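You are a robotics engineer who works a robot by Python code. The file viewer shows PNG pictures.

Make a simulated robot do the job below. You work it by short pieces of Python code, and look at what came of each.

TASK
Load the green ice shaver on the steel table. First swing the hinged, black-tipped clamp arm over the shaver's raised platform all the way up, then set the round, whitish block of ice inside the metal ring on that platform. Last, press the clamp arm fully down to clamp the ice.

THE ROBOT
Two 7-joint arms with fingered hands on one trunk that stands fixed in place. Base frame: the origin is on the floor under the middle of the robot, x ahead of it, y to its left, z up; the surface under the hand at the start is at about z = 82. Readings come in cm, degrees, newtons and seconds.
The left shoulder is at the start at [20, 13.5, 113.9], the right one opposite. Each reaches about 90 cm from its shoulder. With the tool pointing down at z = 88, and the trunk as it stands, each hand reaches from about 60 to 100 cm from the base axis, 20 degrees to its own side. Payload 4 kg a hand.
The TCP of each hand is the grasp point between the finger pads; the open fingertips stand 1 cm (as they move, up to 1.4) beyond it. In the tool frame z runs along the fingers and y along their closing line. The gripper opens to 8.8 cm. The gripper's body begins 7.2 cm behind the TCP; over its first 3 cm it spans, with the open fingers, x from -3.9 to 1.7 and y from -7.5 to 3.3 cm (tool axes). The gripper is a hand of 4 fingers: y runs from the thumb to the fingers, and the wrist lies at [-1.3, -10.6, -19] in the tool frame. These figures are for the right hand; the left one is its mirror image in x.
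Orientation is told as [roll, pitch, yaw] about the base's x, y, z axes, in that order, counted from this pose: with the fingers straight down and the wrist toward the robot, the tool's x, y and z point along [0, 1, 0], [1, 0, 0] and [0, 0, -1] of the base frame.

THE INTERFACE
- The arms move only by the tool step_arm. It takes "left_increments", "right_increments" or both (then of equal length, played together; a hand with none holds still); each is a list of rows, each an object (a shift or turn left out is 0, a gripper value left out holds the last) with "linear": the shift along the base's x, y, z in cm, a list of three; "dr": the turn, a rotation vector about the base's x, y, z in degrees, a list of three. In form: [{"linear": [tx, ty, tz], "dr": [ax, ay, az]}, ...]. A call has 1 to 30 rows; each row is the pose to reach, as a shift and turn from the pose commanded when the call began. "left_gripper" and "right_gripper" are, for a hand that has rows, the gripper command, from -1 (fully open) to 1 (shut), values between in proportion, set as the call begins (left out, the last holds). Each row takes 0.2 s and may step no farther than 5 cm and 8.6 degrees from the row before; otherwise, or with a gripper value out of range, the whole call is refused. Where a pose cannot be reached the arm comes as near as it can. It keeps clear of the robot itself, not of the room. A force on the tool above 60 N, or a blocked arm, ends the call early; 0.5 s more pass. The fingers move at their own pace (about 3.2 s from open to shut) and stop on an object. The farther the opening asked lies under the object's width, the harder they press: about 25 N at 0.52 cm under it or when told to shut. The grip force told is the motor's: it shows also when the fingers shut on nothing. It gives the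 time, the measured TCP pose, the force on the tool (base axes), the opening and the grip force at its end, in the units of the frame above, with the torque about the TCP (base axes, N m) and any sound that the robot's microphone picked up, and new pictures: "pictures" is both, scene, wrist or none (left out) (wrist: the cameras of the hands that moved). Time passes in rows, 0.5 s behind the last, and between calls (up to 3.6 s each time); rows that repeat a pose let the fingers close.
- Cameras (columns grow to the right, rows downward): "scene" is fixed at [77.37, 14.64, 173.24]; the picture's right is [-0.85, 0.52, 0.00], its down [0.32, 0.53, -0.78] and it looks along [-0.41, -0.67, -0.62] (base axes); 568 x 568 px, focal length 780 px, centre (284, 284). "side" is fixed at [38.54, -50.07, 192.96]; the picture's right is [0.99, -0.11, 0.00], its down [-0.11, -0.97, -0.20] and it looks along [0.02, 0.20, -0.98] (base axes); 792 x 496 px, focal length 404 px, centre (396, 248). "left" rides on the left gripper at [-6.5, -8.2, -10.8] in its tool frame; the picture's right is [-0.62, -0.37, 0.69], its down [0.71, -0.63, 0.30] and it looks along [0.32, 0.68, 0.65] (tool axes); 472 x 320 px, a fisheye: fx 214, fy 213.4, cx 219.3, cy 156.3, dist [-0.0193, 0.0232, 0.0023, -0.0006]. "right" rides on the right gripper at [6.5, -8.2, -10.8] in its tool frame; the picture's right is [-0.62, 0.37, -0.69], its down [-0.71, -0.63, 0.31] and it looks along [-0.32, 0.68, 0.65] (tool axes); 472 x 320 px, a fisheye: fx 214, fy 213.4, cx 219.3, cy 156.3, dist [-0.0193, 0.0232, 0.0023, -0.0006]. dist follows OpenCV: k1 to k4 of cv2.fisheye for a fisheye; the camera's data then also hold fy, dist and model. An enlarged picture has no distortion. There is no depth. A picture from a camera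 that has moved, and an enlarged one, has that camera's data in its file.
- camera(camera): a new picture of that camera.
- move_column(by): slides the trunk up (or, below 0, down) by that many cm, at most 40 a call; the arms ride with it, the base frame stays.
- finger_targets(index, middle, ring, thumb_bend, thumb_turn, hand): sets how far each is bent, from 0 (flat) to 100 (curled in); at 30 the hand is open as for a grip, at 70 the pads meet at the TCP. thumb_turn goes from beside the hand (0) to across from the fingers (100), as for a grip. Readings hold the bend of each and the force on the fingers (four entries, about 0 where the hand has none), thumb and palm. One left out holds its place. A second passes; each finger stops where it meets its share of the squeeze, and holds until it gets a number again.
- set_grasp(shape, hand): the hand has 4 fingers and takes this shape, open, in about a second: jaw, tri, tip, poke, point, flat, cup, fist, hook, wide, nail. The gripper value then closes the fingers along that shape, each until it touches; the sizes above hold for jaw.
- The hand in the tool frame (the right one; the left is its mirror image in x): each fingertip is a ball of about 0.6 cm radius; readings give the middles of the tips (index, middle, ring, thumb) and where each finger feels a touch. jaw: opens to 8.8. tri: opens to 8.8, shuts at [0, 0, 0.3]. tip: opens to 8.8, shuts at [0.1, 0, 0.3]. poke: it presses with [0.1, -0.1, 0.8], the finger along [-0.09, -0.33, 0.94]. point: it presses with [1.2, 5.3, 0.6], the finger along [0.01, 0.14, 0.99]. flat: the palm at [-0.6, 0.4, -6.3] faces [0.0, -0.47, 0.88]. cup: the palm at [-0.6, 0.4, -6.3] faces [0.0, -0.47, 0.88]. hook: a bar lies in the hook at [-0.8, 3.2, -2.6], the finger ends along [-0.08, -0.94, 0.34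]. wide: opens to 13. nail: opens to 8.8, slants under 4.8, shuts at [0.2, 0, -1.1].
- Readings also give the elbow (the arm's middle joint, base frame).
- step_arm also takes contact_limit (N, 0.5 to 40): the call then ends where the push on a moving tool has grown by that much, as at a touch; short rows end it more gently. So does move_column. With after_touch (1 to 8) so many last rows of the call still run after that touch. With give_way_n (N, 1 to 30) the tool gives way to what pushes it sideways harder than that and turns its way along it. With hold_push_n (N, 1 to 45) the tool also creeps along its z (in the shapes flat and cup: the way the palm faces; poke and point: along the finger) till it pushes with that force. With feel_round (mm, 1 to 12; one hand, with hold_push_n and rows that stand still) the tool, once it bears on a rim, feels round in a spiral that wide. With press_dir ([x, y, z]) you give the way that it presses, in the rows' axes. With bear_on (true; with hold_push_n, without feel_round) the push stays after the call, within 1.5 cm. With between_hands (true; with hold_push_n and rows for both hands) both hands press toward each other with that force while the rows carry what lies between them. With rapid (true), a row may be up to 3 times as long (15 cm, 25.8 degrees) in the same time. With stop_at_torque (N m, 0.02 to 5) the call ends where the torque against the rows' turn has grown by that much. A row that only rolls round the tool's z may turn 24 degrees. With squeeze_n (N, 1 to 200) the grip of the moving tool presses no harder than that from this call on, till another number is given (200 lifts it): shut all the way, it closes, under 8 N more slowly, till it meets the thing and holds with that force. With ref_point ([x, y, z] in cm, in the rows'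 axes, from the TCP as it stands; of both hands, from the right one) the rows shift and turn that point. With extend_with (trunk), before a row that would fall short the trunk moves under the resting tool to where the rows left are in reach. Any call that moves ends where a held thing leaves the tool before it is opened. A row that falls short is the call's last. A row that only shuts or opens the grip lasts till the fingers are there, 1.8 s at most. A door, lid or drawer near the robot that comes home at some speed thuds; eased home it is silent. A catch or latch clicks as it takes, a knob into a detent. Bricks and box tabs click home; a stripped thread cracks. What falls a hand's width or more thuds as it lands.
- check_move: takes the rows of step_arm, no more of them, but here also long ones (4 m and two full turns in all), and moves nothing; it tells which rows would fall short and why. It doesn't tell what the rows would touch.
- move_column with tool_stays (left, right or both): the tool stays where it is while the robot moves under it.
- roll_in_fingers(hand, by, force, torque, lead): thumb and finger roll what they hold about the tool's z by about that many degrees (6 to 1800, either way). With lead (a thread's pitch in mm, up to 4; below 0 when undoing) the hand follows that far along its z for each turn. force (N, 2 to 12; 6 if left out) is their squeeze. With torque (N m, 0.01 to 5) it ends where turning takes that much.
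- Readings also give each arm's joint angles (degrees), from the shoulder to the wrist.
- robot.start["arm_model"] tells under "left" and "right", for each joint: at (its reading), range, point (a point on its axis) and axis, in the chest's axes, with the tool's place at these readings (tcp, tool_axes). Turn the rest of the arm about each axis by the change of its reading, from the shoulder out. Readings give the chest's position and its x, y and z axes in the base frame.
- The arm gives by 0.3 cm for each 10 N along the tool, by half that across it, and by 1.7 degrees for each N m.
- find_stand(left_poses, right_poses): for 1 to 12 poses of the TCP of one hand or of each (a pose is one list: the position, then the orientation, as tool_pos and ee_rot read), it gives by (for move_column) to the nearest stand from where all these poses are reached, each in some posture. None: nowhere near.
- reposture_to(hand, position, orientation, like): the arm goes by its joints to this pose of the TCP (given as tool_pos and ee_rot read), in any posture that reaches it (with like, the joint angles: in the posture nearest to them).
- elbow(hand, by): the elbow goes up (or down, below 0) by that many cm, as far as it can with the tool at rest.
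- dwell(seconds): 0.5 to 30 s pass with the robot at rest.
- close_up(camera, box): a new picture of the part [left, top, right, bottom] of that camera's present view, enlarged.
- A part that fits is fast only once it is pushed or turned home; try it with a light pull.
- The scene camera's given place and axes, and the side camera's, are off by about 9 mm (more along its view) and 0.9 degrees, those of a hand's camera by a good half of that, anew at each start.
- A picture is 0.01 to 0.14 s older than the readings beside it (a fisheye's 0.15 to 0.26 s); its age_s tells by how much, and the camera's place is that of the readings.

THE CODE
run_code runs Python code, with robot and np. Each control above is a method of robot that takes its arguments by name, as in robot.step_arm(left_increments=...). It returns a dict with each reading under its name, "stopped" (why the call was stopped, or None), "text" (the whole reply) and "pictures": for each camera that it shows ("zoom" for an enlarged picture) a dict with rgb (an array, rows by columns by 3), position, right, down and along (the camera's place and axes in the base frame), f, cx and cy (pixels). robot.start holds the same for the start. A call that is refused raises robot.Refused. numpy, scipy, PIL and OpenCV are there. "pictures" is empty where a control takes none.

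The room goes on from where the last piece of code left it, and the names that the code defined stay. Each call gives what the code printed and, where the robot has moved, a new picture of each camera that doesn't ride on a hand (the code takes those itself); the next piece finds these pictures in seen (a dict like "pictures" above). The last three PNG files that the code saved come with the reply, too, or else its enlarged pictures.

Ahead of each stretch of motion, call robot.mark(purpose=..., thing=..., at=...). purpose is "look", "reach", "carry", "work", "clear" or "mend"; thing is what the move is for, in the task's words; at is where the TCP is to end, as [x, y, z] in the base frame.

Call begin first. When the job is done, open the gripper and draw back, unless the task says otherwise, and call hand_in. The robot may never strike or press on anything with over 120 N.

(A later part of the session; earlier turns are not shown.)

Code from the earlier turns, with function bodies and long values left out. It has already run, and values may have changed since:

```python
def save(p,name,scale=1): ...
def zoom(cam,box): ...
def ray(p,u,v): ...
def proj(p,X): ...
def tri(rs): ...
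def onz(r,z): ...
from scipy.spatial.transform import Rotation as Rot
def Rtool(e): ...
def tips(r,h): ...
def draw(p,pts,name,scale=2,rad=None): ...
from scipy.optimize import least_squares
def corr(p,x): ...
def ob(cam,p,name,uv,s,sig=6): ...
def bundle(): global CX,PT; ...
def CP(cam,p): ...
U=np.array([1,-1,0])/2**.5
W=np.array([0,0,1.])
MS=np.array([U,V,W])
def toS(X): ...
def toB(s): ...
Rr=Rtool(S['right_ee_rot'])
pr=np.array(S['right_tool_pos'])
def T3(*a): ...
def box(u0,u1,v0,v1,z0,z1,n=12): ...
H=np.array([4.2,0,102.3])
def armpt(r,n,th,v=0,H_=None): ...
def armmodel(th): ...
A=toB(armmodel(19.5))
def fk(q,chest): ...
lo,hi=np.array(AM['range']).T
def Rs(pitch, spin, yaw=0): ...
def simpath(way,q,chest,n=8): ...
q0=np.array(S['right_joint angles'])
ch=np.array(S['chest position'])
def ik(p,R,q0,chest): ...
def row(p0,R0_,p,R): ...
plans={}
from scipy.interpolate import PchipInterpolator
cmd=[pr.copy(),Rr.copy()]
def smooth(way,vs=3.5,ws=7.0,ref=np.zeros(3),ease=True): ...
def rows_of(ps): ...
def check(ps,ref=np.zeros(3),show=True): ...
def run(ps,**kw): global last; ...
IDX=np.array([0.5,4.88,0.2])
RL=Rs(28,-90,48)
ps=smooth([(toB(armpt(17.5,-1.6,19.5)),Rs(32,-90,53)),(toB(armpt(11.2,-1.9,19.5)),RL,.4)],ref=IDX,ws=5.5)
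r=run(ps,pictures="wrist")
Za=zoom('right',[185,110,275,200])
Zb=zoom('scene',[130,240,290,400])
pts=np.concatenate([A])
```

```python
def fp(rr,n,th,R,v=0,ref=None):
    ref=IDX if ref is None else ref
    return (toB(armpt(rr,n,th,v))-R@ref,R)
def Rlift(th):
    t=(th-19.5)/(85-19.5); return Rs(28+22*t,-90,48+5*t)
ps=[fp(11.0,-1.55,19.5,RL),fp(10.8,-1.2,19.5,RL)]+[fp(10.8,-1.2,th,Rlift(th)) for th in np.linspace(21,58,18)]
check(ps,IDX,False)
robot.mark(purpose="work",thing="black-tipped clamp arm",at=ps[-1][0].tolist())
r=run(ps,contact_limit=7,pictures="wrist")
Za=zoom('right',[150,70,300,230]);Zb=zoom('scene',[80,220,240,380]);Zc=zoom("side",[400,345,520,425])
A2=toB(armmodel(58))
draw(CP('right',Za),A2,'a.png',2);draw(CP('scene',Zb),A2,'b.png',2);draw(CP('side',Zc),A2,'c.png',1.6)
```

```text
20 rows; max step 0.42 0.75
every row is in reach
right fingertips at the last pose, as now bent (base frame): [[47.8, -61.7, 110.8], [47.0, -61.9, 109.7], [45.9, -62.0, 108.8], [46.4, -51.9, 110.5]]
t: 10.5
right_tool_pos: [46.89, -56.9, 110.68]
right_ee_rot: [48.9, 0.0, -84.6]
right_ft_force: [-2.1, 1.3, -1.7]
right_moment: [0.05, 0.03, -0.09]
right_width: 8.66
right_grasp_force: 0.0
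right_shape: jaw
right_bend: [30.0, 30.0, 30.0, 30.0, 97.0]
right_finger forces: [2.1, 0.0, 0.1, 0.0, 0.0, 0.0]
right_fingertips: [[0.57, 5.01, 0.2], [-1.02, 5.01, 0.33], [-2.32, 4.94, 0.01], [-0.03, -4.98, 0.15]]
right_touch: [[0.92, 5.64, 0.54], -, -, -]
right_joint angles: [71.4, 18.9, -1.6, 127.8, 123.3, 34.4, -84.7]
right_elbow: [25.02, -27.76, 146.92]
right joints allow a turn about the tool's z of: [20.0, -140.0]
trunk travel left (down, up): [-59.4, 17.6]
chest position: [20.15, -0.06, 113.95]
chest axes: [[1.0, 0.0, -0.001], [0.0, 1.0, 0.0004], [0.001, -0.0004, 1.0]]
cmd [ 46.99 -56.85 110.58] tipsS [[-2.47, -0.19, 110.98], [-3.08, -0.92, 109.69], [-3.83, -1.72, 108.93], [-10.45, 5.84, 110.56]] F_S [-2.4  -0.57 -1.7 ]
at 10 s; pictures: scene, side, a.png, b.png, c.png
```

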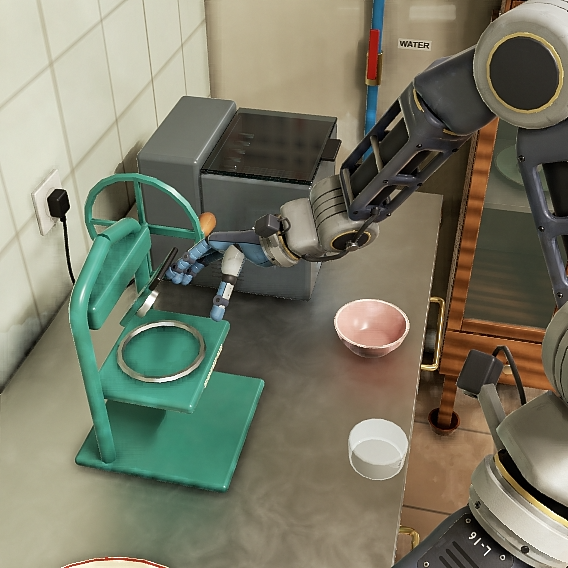

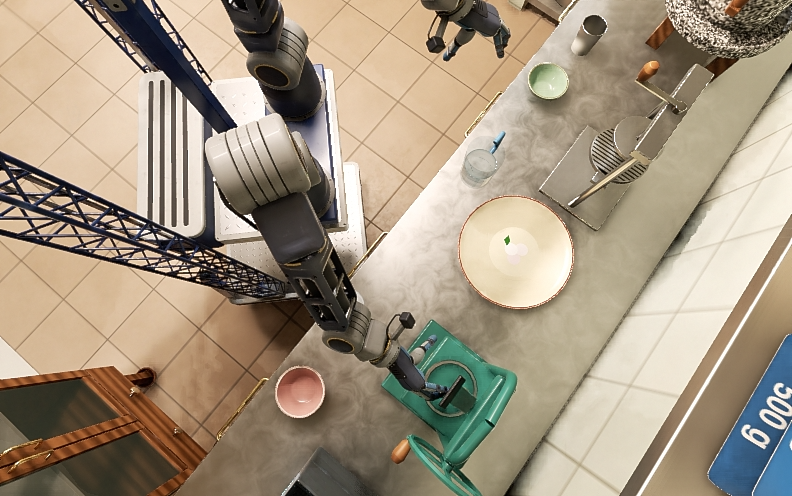

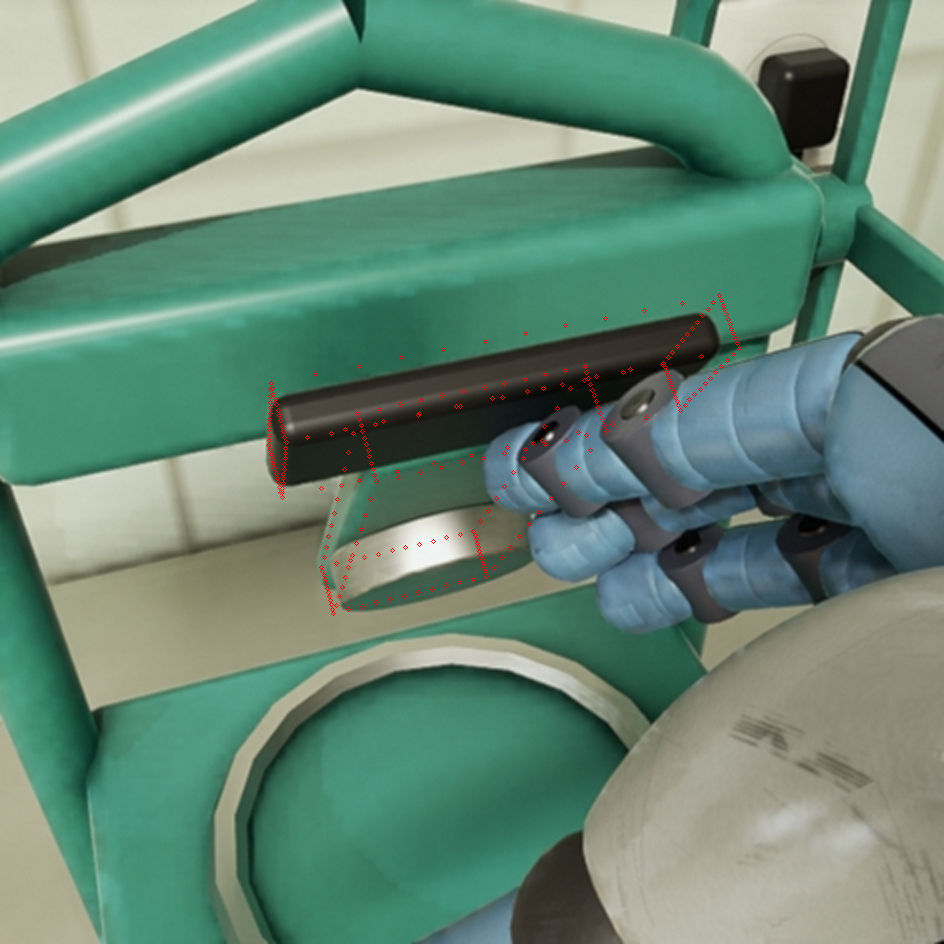

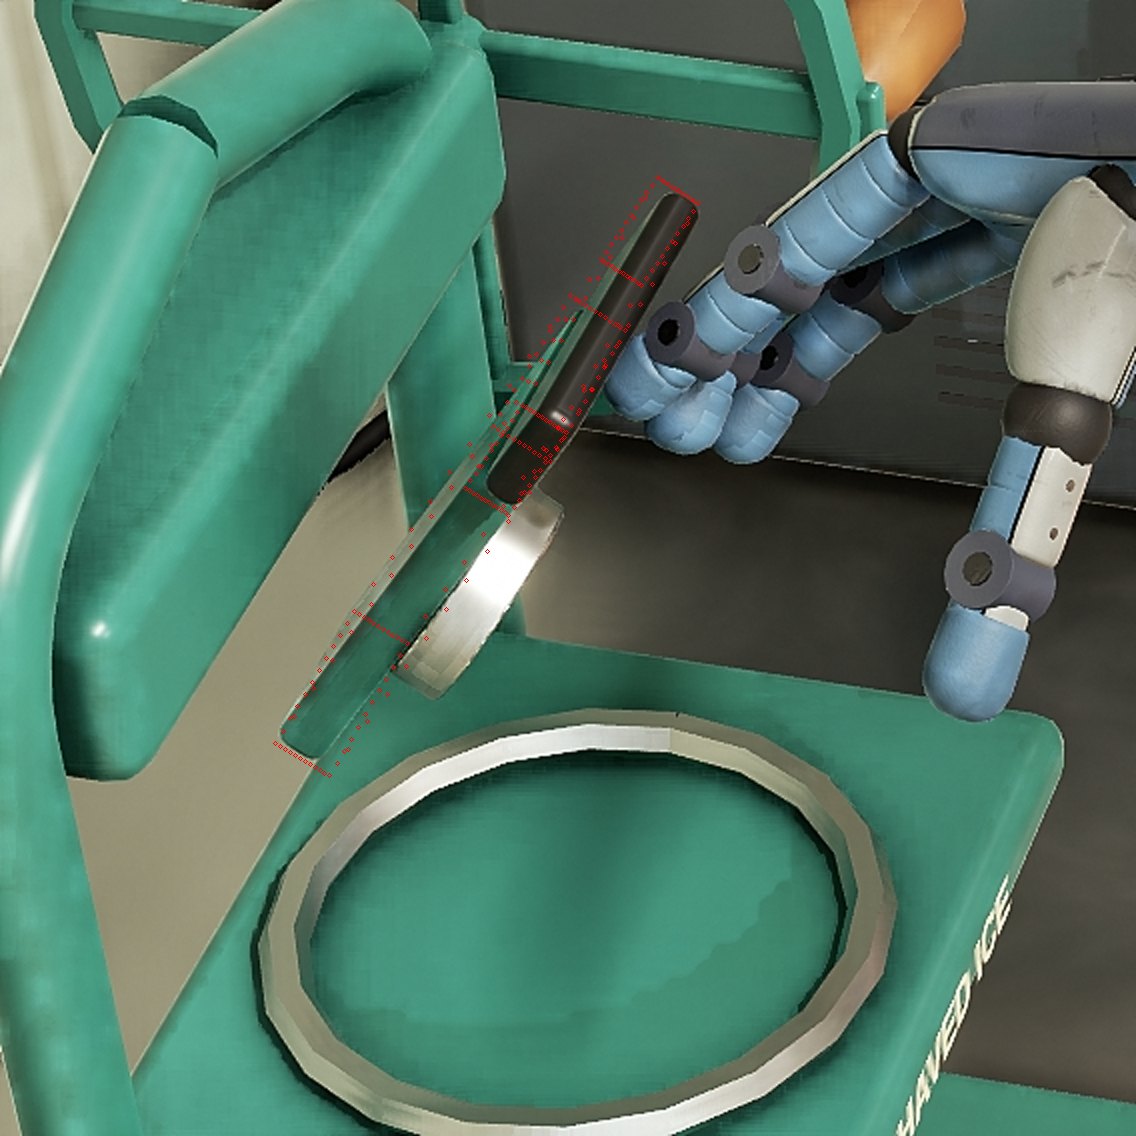

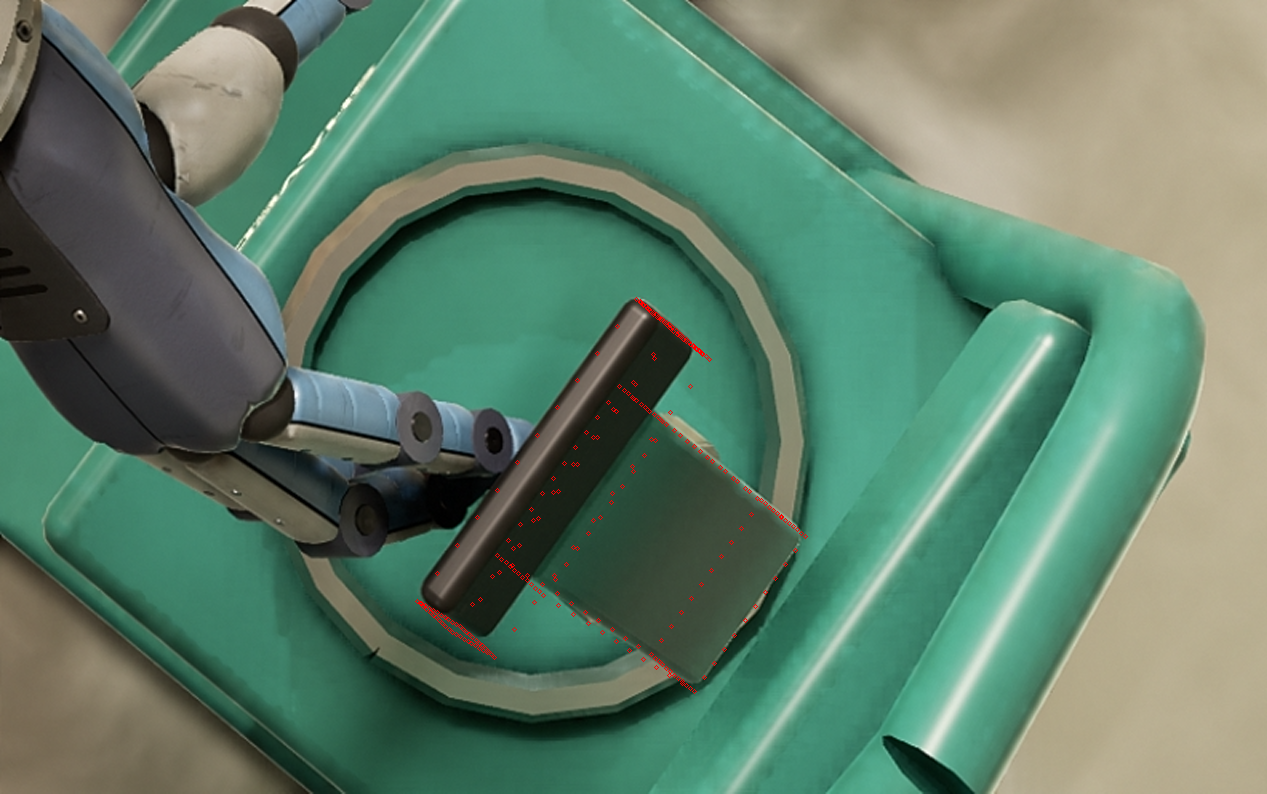

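```python
ps=[fp(10.8,-1.2,th,Rlift(th)) for th in np.linspace(59.2,92,28)]
robot.mark(purpose="work",thing="black-tipped clamp arm",at=ps[20][0].tolist())
r=run(ps,contact_limit=5,pictures="wrist")
def polar(s):
    d=s-H; rr=np.hypot(d[0],d[2]); return rr,np.degrees(np.arctan2(d[2],-d[0]))
rr,a=polar(toS(tips(r,'right'))[0]); thn=a+np.degrees(1.0/rr); print(rr,a,thn)
Za=zoom('right',[150,70,300,230]);Zb=zoom('scene',[80,220,240,380]);Zc=zoom("side",[400,345,520,425])
A2=toB(armmodel(thn))
draw(CP('right',Za),A2,'a.png',2);draw(CP('scene',Zb),A2,'b.png',2);draw(CP('side',Zc),A2,'c.png',1.6)
```

```text
t: 12.6
right_tool_pos: [47.31, -57.47, 111.06]
right_ee_rot: [46.3, 0.3, -84.2]
right_ft_force: [-3.8, 4.7, -2.4]
right_moment: [0.04, 0.03, -0.16]
right_width: 8.51
right_grasp_force: 0.0
right_shape: jaw
right_bend: [33.0, 30.0, 30.0, 30.0, 97.0]
right_finger forces: [6.8, 0.0, 0.0, 0.0, 0.0, 0.1]
right_fingertips: [[0.53, 4.8, 0.2], [-1.02, 5.01, 0.33], [-2.32, 4.94, 0.01], [-0.03, -4.98, 0.15]]
right_touch: [[0.85, 5.32, 0.47], -, -, -]
right_joint angles: [70.7, 18.4, -1.0, 125.2, 119.1, 30.0, -80.8]
right_elbow: [25.02, -27.42, 147.16]
right joints allow a turn about the tool's z of: [10.0, -240.0]
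trunk travel left (down, up): [-59.5, 17.5]
chest position: [20.14, -0.05, 113.95]
chest axes: [[1.0, 0.0, -0.0009], [0.0, 1.0, 0.0003], [0.0009, -0.0003, 1.0]]
stopped in row 8 (right hand): the force on the tool changed by as much as was asked; the commanded pose now lies on the row's line, as far along as the tool got
cmd [ 47.31 -57.47 111.06] tipsS [[-1.92, -0.15, 111.28], [-2.38, -1.04, 110.07], [-3.16, -1.86, 109.35], [-9.77, 5.7, 110.96]] F_S [-6.01  0.64 -2.4 ]
10.86955603403403 55.70503668721041 60.97625285590043
at 13 s; pictures: scene, side, a.png, b.png, c.png
```

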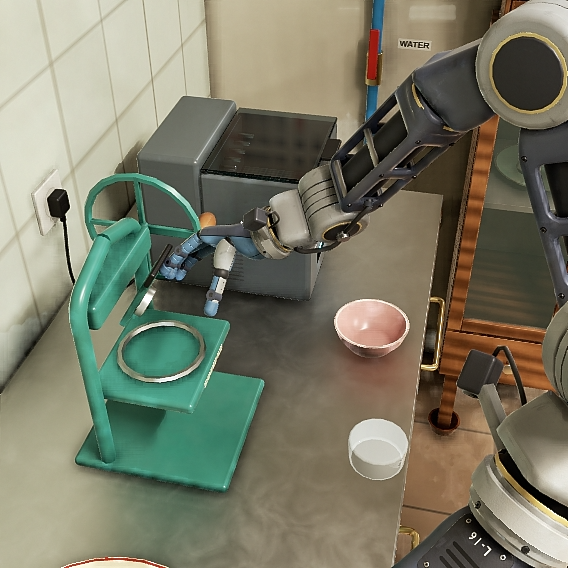

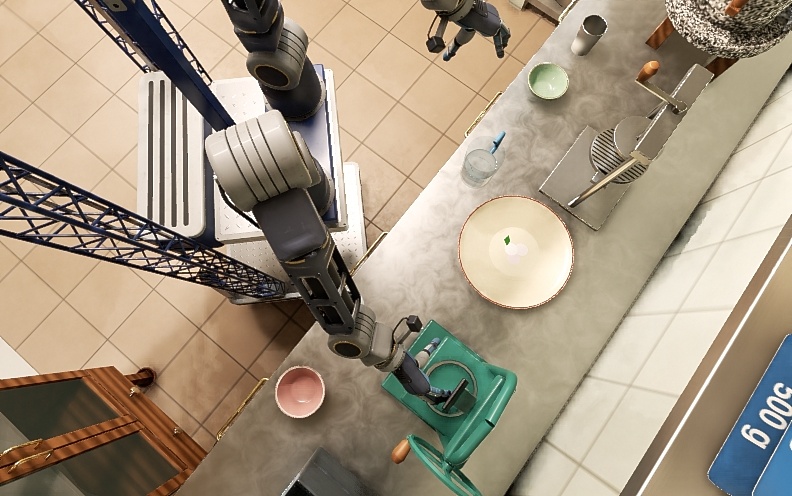

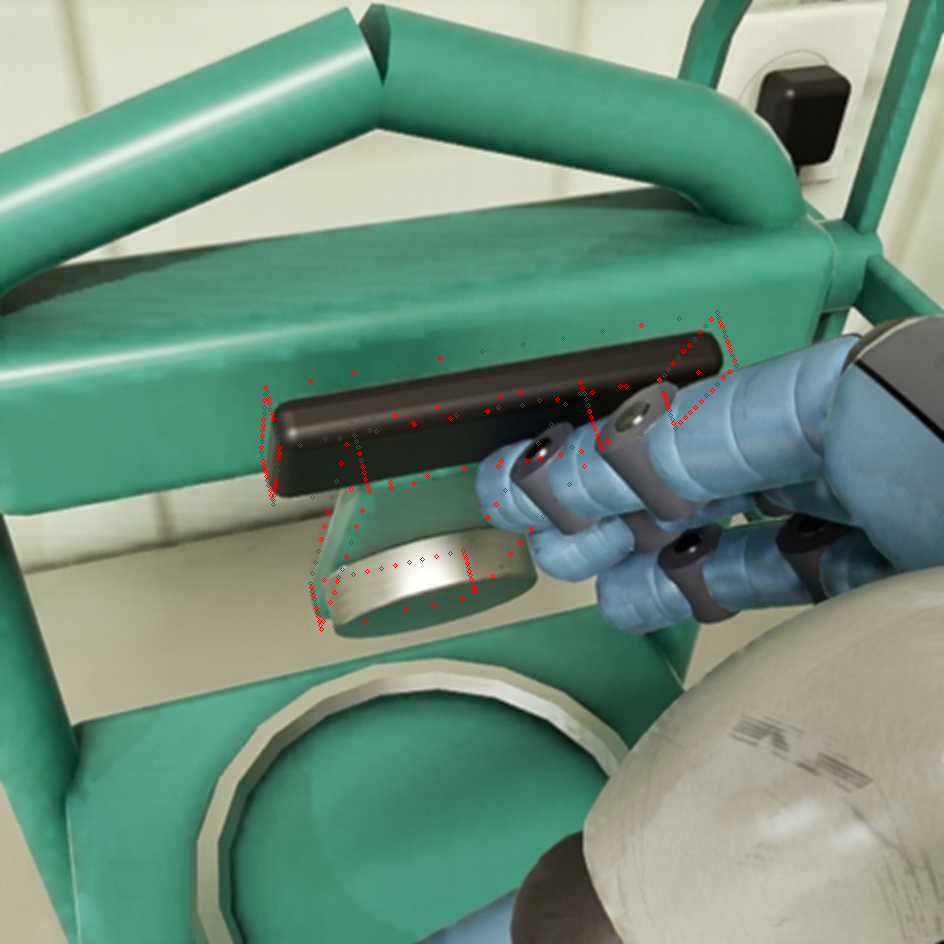

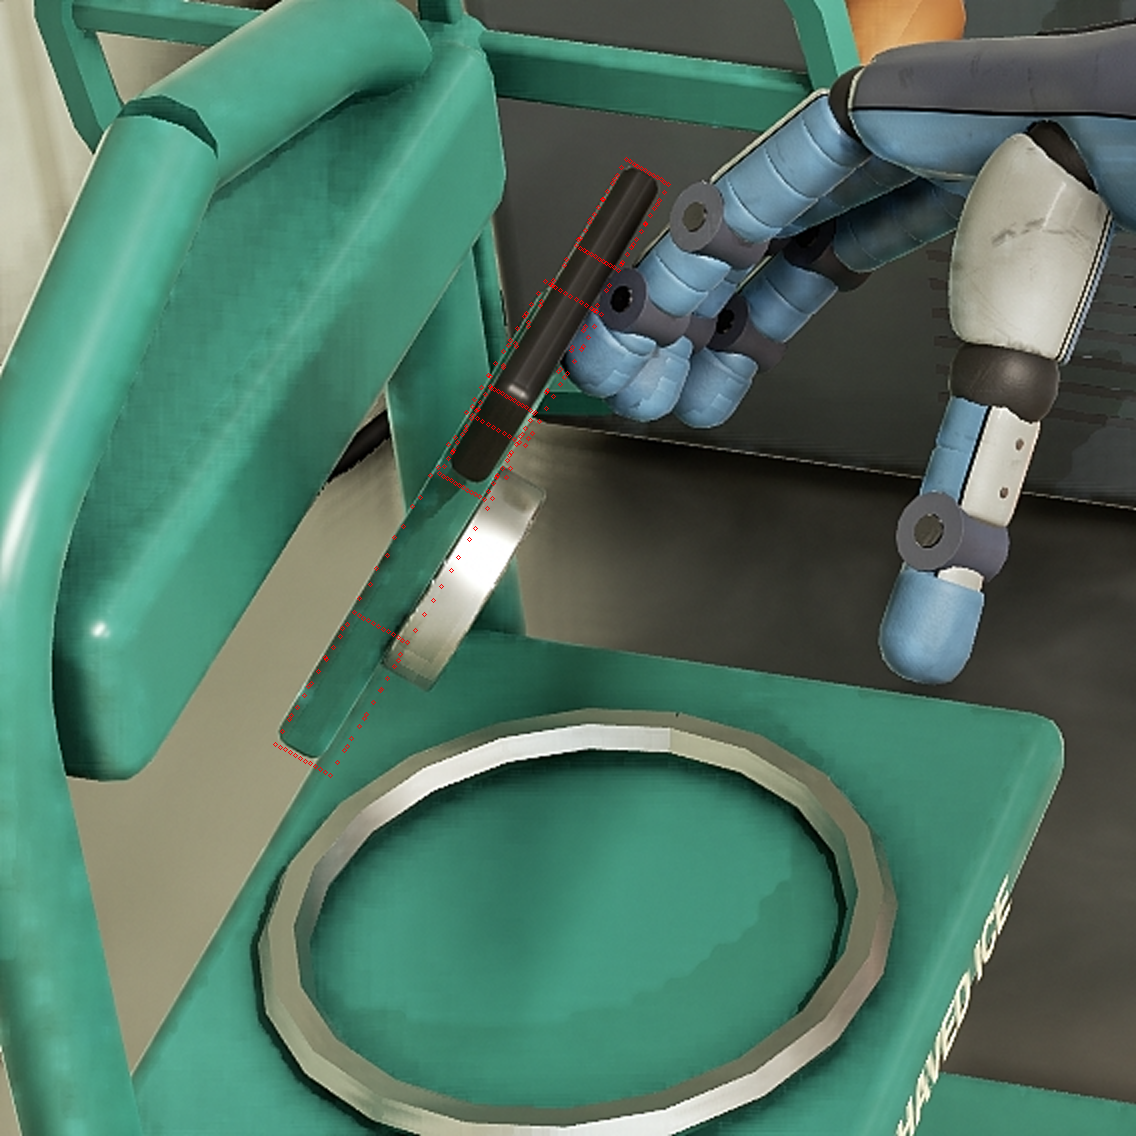

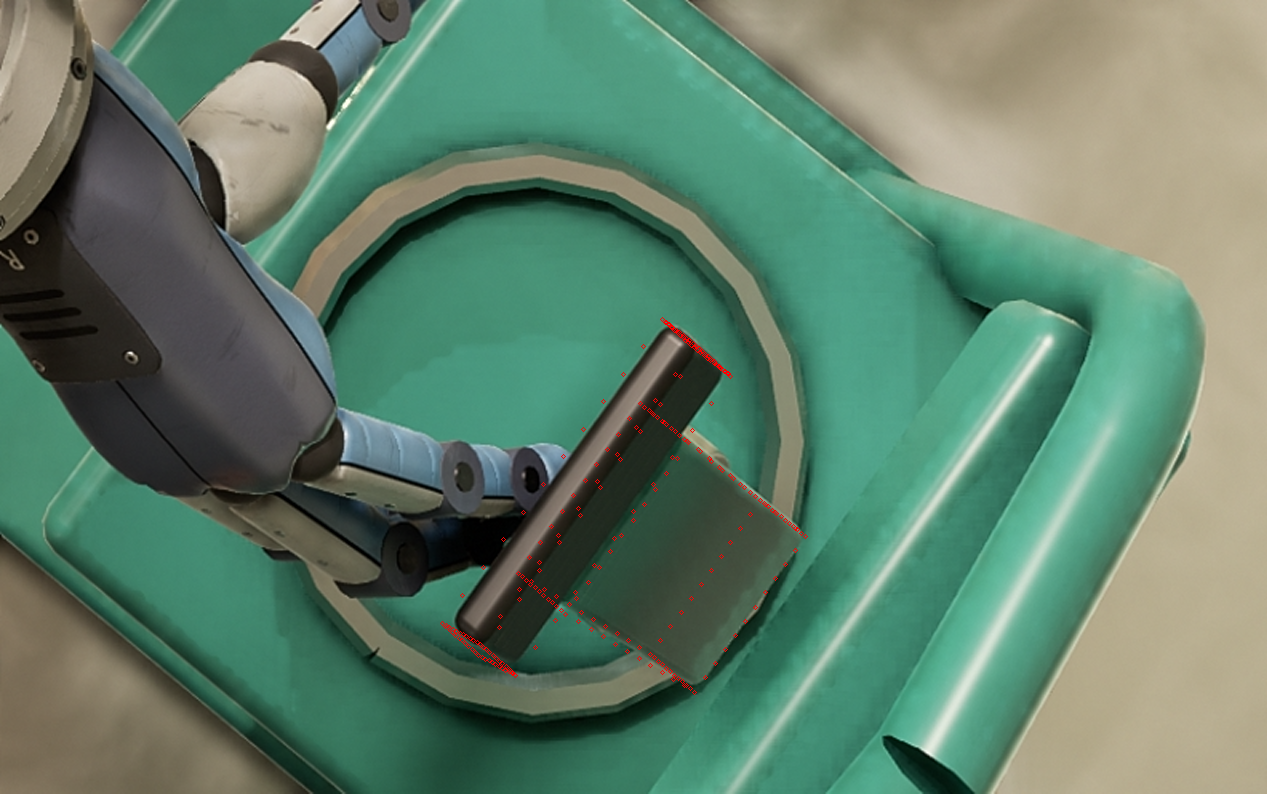

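```python
r=robot.dwell(seconds=0.5)
print('\n'.join(l for l in r['text'].split('\n') if not l.startswith('left')))
Zb2=zoom('scene',[80,220,240,380])
d=np.abs(Zb2['rgb'].astype(int)-Zb['rgb'].astype(int)).astype(np.uint8)
save({'rgb':np.concatenate([Zb2['rgb'],np.clip(d.astype(int)*3,0,255)],axis=1)},'a.png')
```

```text
t: 13.1
right_tool_pos: [47.3, -57.39, 110.93]
right_ee_rot: [46.0, 0.2, -83.9]
right_ft_force: [-3.2, 3.5, -4.1]
right_mean force: [-4.51, 4.85, -2.92]
right_moment: [0.19, 0.03, -0.13]
right_width: 8.69
right_grasp_force: 0.1
right_shape: jaw
right_bend: [31.0, 30.0, 30.0, 30.0, 97.0]
right_finger forces: [5.8, 0.0, 0.0, 0.0, 0.0, 0.0]
right_fingertips: [[0.5, 4.79, 0.29], [-1.02, 5.01, 0.33], [-2.32, 4.94, 0.01], [-0.03, -4.98, 0.15]]
right_touch: [[0.88, 5.48, 0.57], -, -, -]
right_joint angles: [70.6, 18.4, -1.1, 125.2, 119.0, 30.0, -81.1]
right_elbow: [25.02, -27.42, 147.16]
trunk travel left (down, up): [-59.5, 17.5]
chest position: [20.14, -0.05, 113.95]
chest axes: [[1.0, 0.0, -0.001], [0.0, 1.0, 0.0003], [0.001, -0.0003, 1.0]]
at 13 s; pictures: scene, side, a.png
```

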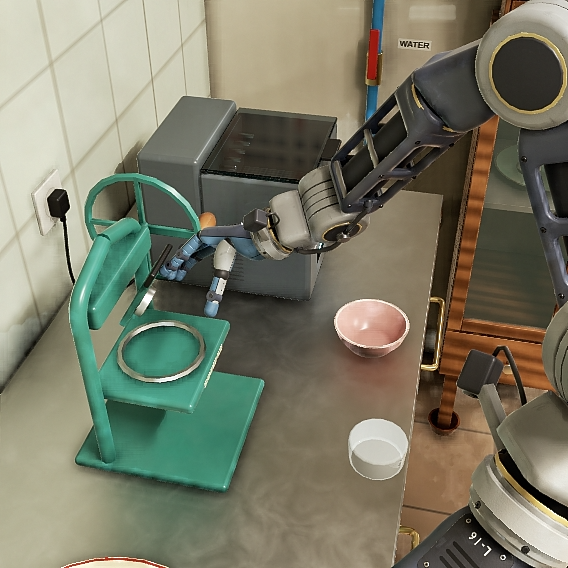

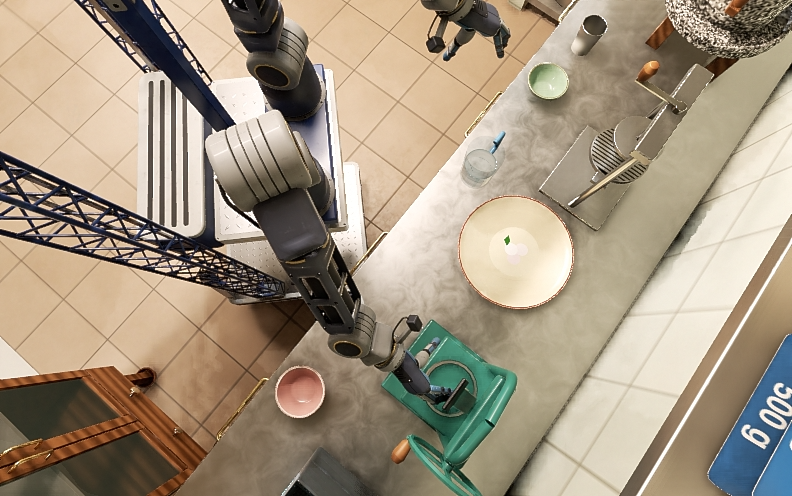

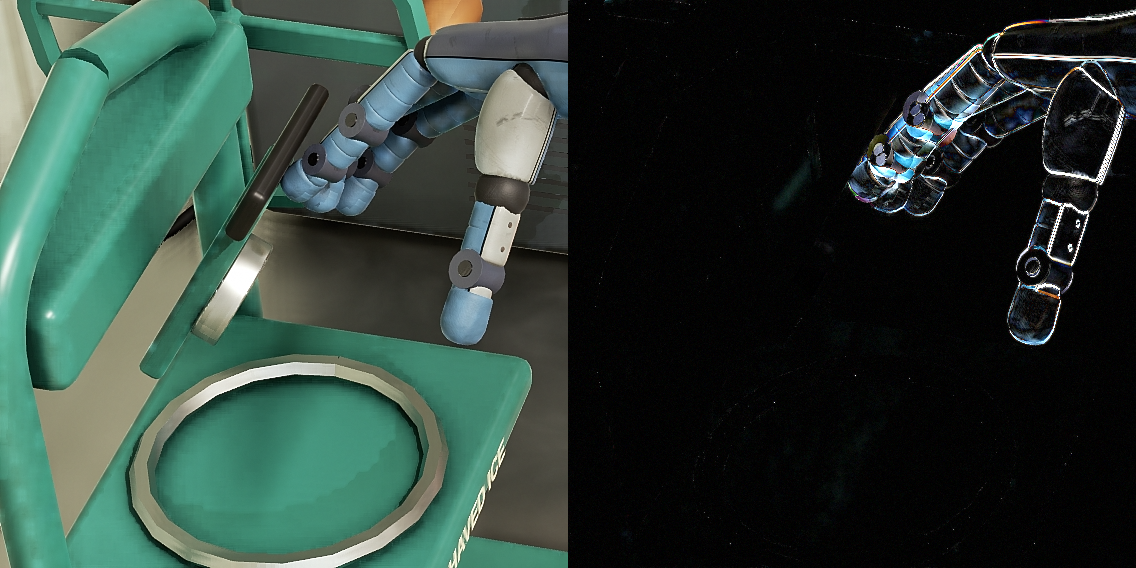

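```python
cmd[:]=[np.array(r['right_tool_pos']),Rtool(r['right_ee_rot'])]
PIT=64
RG=Rs(PIT,-90,92)
def fwd(R):
    f=R[:,2].copy();f[2]=0;return f/np.linalg.norm(f)
ICE=np.array([27.25,-41.09,85.8])
G=ICE+0.7*fwd(RG)+[0,0,-1.1]
pre=G+[0,0,6.0]-1.5*fwd(RG)
ps=smooth([(cmd[0]-3.5*U-0.6*W,cmd[1],.6),(toB([-23,1.5,102.5]),Rs(56,-90,76)),(pre,RG)],vs=2.8,ws=5.5)
check(ps)
robot.mark(purpose="reach",thing="round whitish block of ice",at=G.tolist())
r=run(ps,pictures="wrist")
r=robot.set_grasp(shape="wide",hand="right")
print('\n'.join(l for l in r['text'].split('\n') if not l.startswith('left')))
def circ(c,rad,n=48): return np.array([np.asarray(c)+[rad*np.cos(a),rad*np.sin(a),0] for a in np.linspace(0,2*np.pi,n,endpoint=False)])
IM=np.concatenate([circ(ICE,4.25),circ(ICE-[0,0,4.1],4.25)])
Za=zoom('right',[110,110,290,290]);Zb3=zoom('scene',[80,220,240,380]);Zc=zoom("scene",[290,320,470,500])
draw(CP('right',Za),IM,'a.png',2);draw(CP('scene',Zc),np.concatenate([IM,tips(r,'right')]),'c.png',1.6)
d=np.abs(Zb3['rgb'].astype(int)-Zb['rgb'].astype(int))
save({'rgb':np.concatenate([Zb3['rgb'],np.clip(d*3,0,255)],axis=1)},'b.png')
```

```text
15 rows; max step 3.07 6.51
[[-6.5, 2.6, 110.9], [-7.7, 2.6, 110.7], [-9.4, 2.5, 110.3], [-11.5, 2.5, 109.7], [-14.0, 2.4, 108.6], [-16.6, 2.2, 107.1], [-19.2, 2.0, 105.5], [-21.5, 1.7, 103.7], [-23.5, 1.4, 102.0], [-25.4, 1.0, 100.1], [-27.1, 0.6, 98.1], [-28.7, 0.2, 95.9], [-30.2, -0.3, 93.5], [-31.3, -0.7, 91.6], [-31.7, -0.9, 90.7]]
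every row is in reach
right fingertips at the last pose, as now bent (base frame): [[30.8, -44.6, 91.0], [30.1, -45.7, 90.4], [29.2, -46.7, 90.0], [23.2, -38.4, 90.9]]
t: 16.6
right_tool_pos: [26.87, -41.74, 91.04]
right_ee_rot: [26.3, -0.1, -42.6]
right_ft_force: [0.0, 0.4, -0.2]
right_moment: [-0.01, -0.02, -0.01]
right_width: 8.58
right_grasp_force: 0.0
right_shape: jaw
right_bend: [31.0, 30.0, 30.0, 29.0, 97.0]
right_finger forces: [0.0, 0.0, 0.1, 0.1, 0.1, 0.0]
right_fingertips: [[0.49, 4.87, 0.22], [-1.02, 5.01, 0.33], [-2.32, 4.94, 0.01], [-0.03, -4.98, 0.15]]
right_joint angles: [91.9, 40.3, -14.3, 141.3, 90.0, 53.6, -141.8]
right_elbow: [17.92, -39.47, 139.24]
right joints allow a turn about the tool's z of: [20.0, -180.0]
trunk travel left (down, up): [-59.5, 17.5]
chest position: [20.11, -0.11, 114.01]
chest axes: [[1.0, 0.0, -0.0009], [0.0, 1.0, 0.0004], [0.0009, -0.0004, 1.0]]
cmd [ 26.7  -41.68  90.7 ] tipsS [[-26.7, -0.1, 91.07], [-26.5, -1.4, 90.3], [-26.52, -2.71, 90.01], [-36.52, -1.01, 90.88]] F_S [-0.28  0.28 -0.2 ]
t: 17.5
right_tool_pos: [26.87, -41.71, 91.01]
right_ee_rot: [26.1, -0.1, -42.7]
right_ft_force: [0.5, 0.4, 0.5]
right_moment: [-0.01, -0.01, 0.01]
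right_width: 12.95
right_grasp_force: 0.0
right_shape: wide
right_bend: [13.0, 16.0, 15.0, 0.0, 100.0]
right_finger forces: [0.0, 0.0, 0.0, 0.0, 0.0, 0.1]
right_fingertips: [[0.49, 7.06, -1.16], [-0.92, 6.99, -1.05], [-2.36, 6.82, -1.06], [0.02, -6.98, -1.18]]
right_joint angles: [91.9, 40.3, -14.3, 141.3, 90.1, 53.6, -141.9]
right_elbow: [17.92, -39.47, 139.24]
trunk travel left (down, up): [-59.5, 17.5]
chest position: [20.11, -0.11, 114.01]
chest axes: [[1.0, 0.0, -0.0009], [0.0, 1.0, 0.0004], [0.0009, -0.0004, 1.0]]
at 17 s; pictures: scene, side, a.png, c.png, b.png
```

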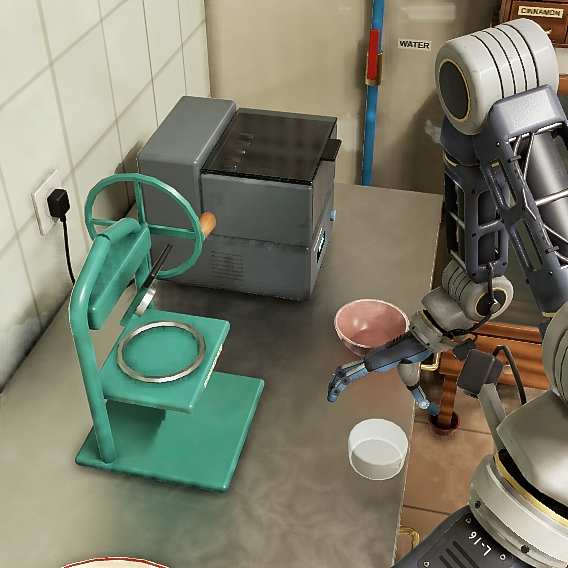

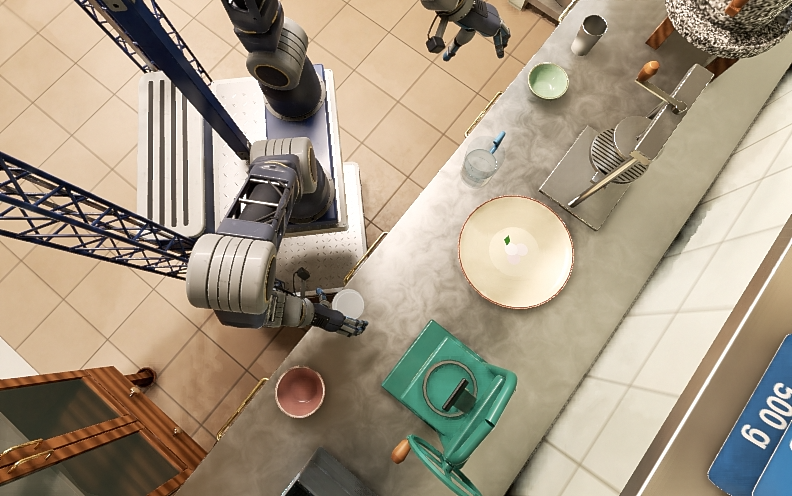

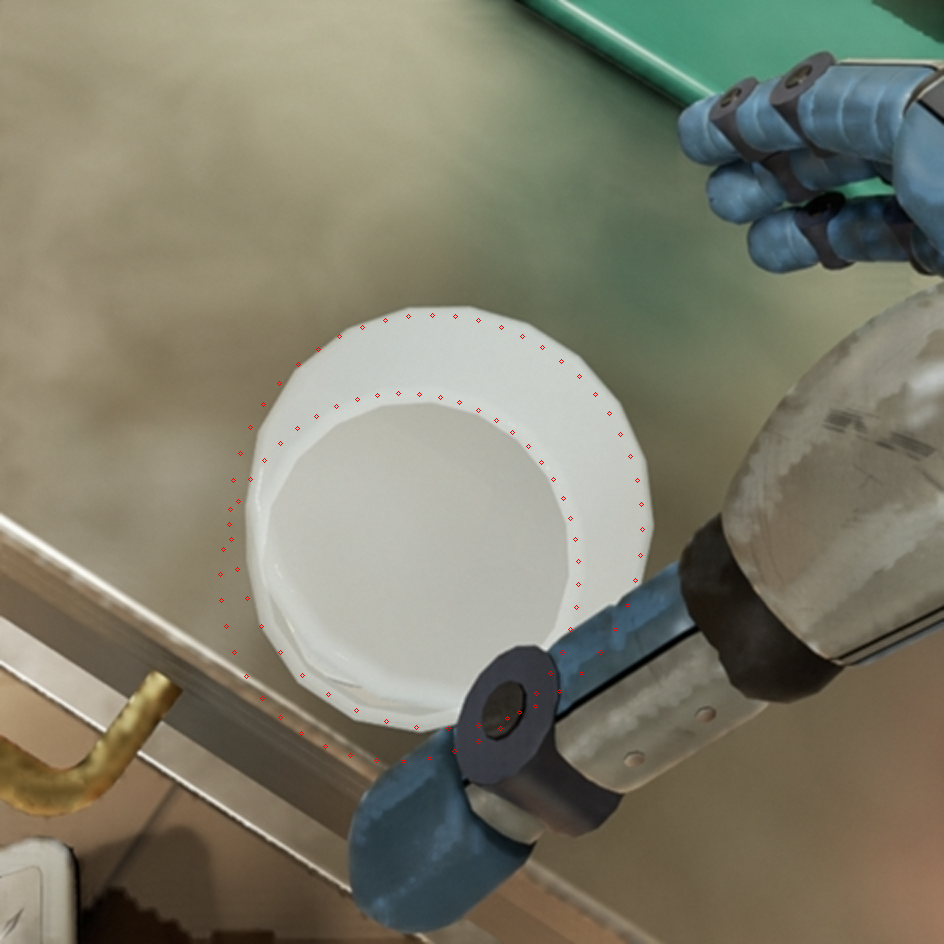

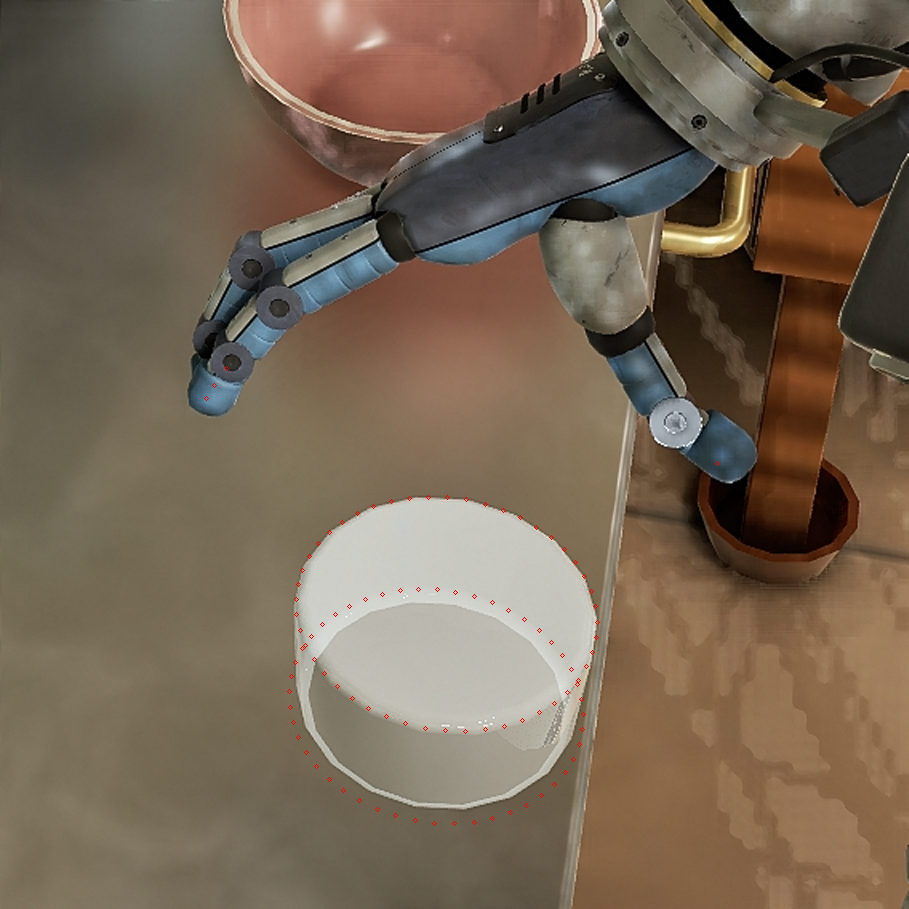

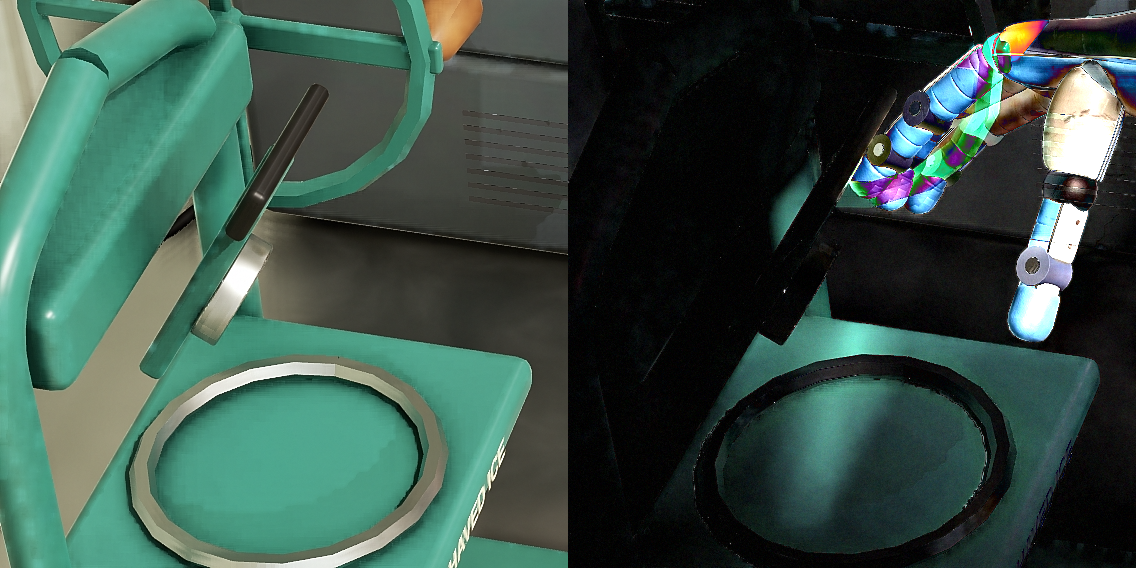

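```python
cmd[:]=[np.array(r['right_tool_pos']),Rtool(r['right_ee_rot'])]
ICE=np.array([27.3,-41.2,85.85])
G=ICE+0.7*fwd(RG)+[0,0,-1.15]
ps=smooth([(G,RG)],vs=1.5)
robot.mark(purpose="reach",thing="round whitish block of ice",at=G.tolist())
r=run(ps,right_gripper=-0.7)
r=run([tuple(cmd)],right_gripper=1,squeeze_n=12)
Za=zoom('right',[120,100,320,300]);Zc=zoom("scene",[310,360,450,500]);Zd=zoom("side",[300,274,400,336])
save(Za,'a.png',2);save(Zc,'b.png',1.6);save(Zd,'c.png',1.2)
```

```text
t: 19.3
right_tool_pos: [27.66, -40.83, 84.79]
right_ee_rot: [26.1, -0.1, -42.7]
right_ft_force: [-0.2, 0.2, 0.8]
right_moment: [0.02, 0.01, 0.0]
right_width: 10.98
right_grasp_force: 0.0
right_shape: wide
right_bend: [22.0, 22.0, 21.0, 0.0, 100.0]
right_finger forces: [0.0, 0.1, 0.1, 0.0, 0.1, 0.0]
right_fingertips: [[0.47, 6.11, -0.49], [-0.85, 6.1, -0.25], [-2.34, 6.18, -0.72], [-0.03, -6.17, -0.47]]
right_joint angles: [92.0, 52.9, -12.0, 139.7, 101.1, 55.4, -154.8]
right_elbow: [18.05, -44.33, 133.01]
right joints allow a turn about the tool's z of: [20.0, -190.0]
trunk travel left (down, up): [-59.5, 17.5]
chest position: [20.11, -0.11, 114.01]
chest axes: [[1.0, 0.0, -0.0009], [0.0, 1.0, 0.0005], [0.0009, -0.0005, 1.0]]
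cmd [ 27.78 -40.69  84.7 ] tipsS [[-25.53, 0.81, 85.45], [-25.5, -0.27, 84.65], [-25.36, -1.81, 84.42], [-37.79, -0.12, 85.19]] F_S [-0.28  0.    0.8 ]
t: 21.5
right_tool_pos: [27.71, -40.79, 84.84]
right_ee_rot: [26.1, -0.2, -42.7]
right_ft_force: [0.5, 0.5, 1.7]
right_mean force: [0.19, 0.09, 0.52]
right_moment: [0.03, -0.03, -0.01]
right_width: 8.43
right_grasp_force: 11.7
right_shape: wide
right_bend: [35.0, 38.0, 40.0, 38.0, 97.0]
right_finger forces: [6.9, 4.2, 0.5, 0.0, 11.3, 0.0]
right_fingertips: [[0.53, 4.35, 0.42], [-0.86, 4.15, 0.3], [-2.3, 3.88, -0.02], [0.01, -5.03, 0.08]]
right_touch: [[0.49, 3.86, -0.83], [-0.9, 3.8, 0.36], [-2.07, 3.4, 0.0], [0.13, -4.42, -0.96]]
right_joint angles: [92.1, 52.8, -12.1, 139.8, 101.0, 55.5, -154.9]
right_elbow: [18.05, -44.33, 133.01]
right joints allow a turn about the tool's z of: [20.0, -190.0]
trunk travel left (down, up): [-59.5, 17.5]
chest position: [20.11, -0.11, 114.01]
chest axes: [[1.0, 0.0, -0.0009], [0.0, 1.0, 0.0005], [0.0009, -0.0005, 1.0]]
cmd [ 27.78 -40.69  84.7 ] tipsS [[-27.3, 1.26, 84.71], [-27.45, -0.05, 84.21], [-27.66, -1.49, 83.86], [-36.65, 0.27, 84.75]] F_S [0.   0.71 1.7 ]
at 21 s; pictures: scene, side, a.png, b.png, c.png
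```

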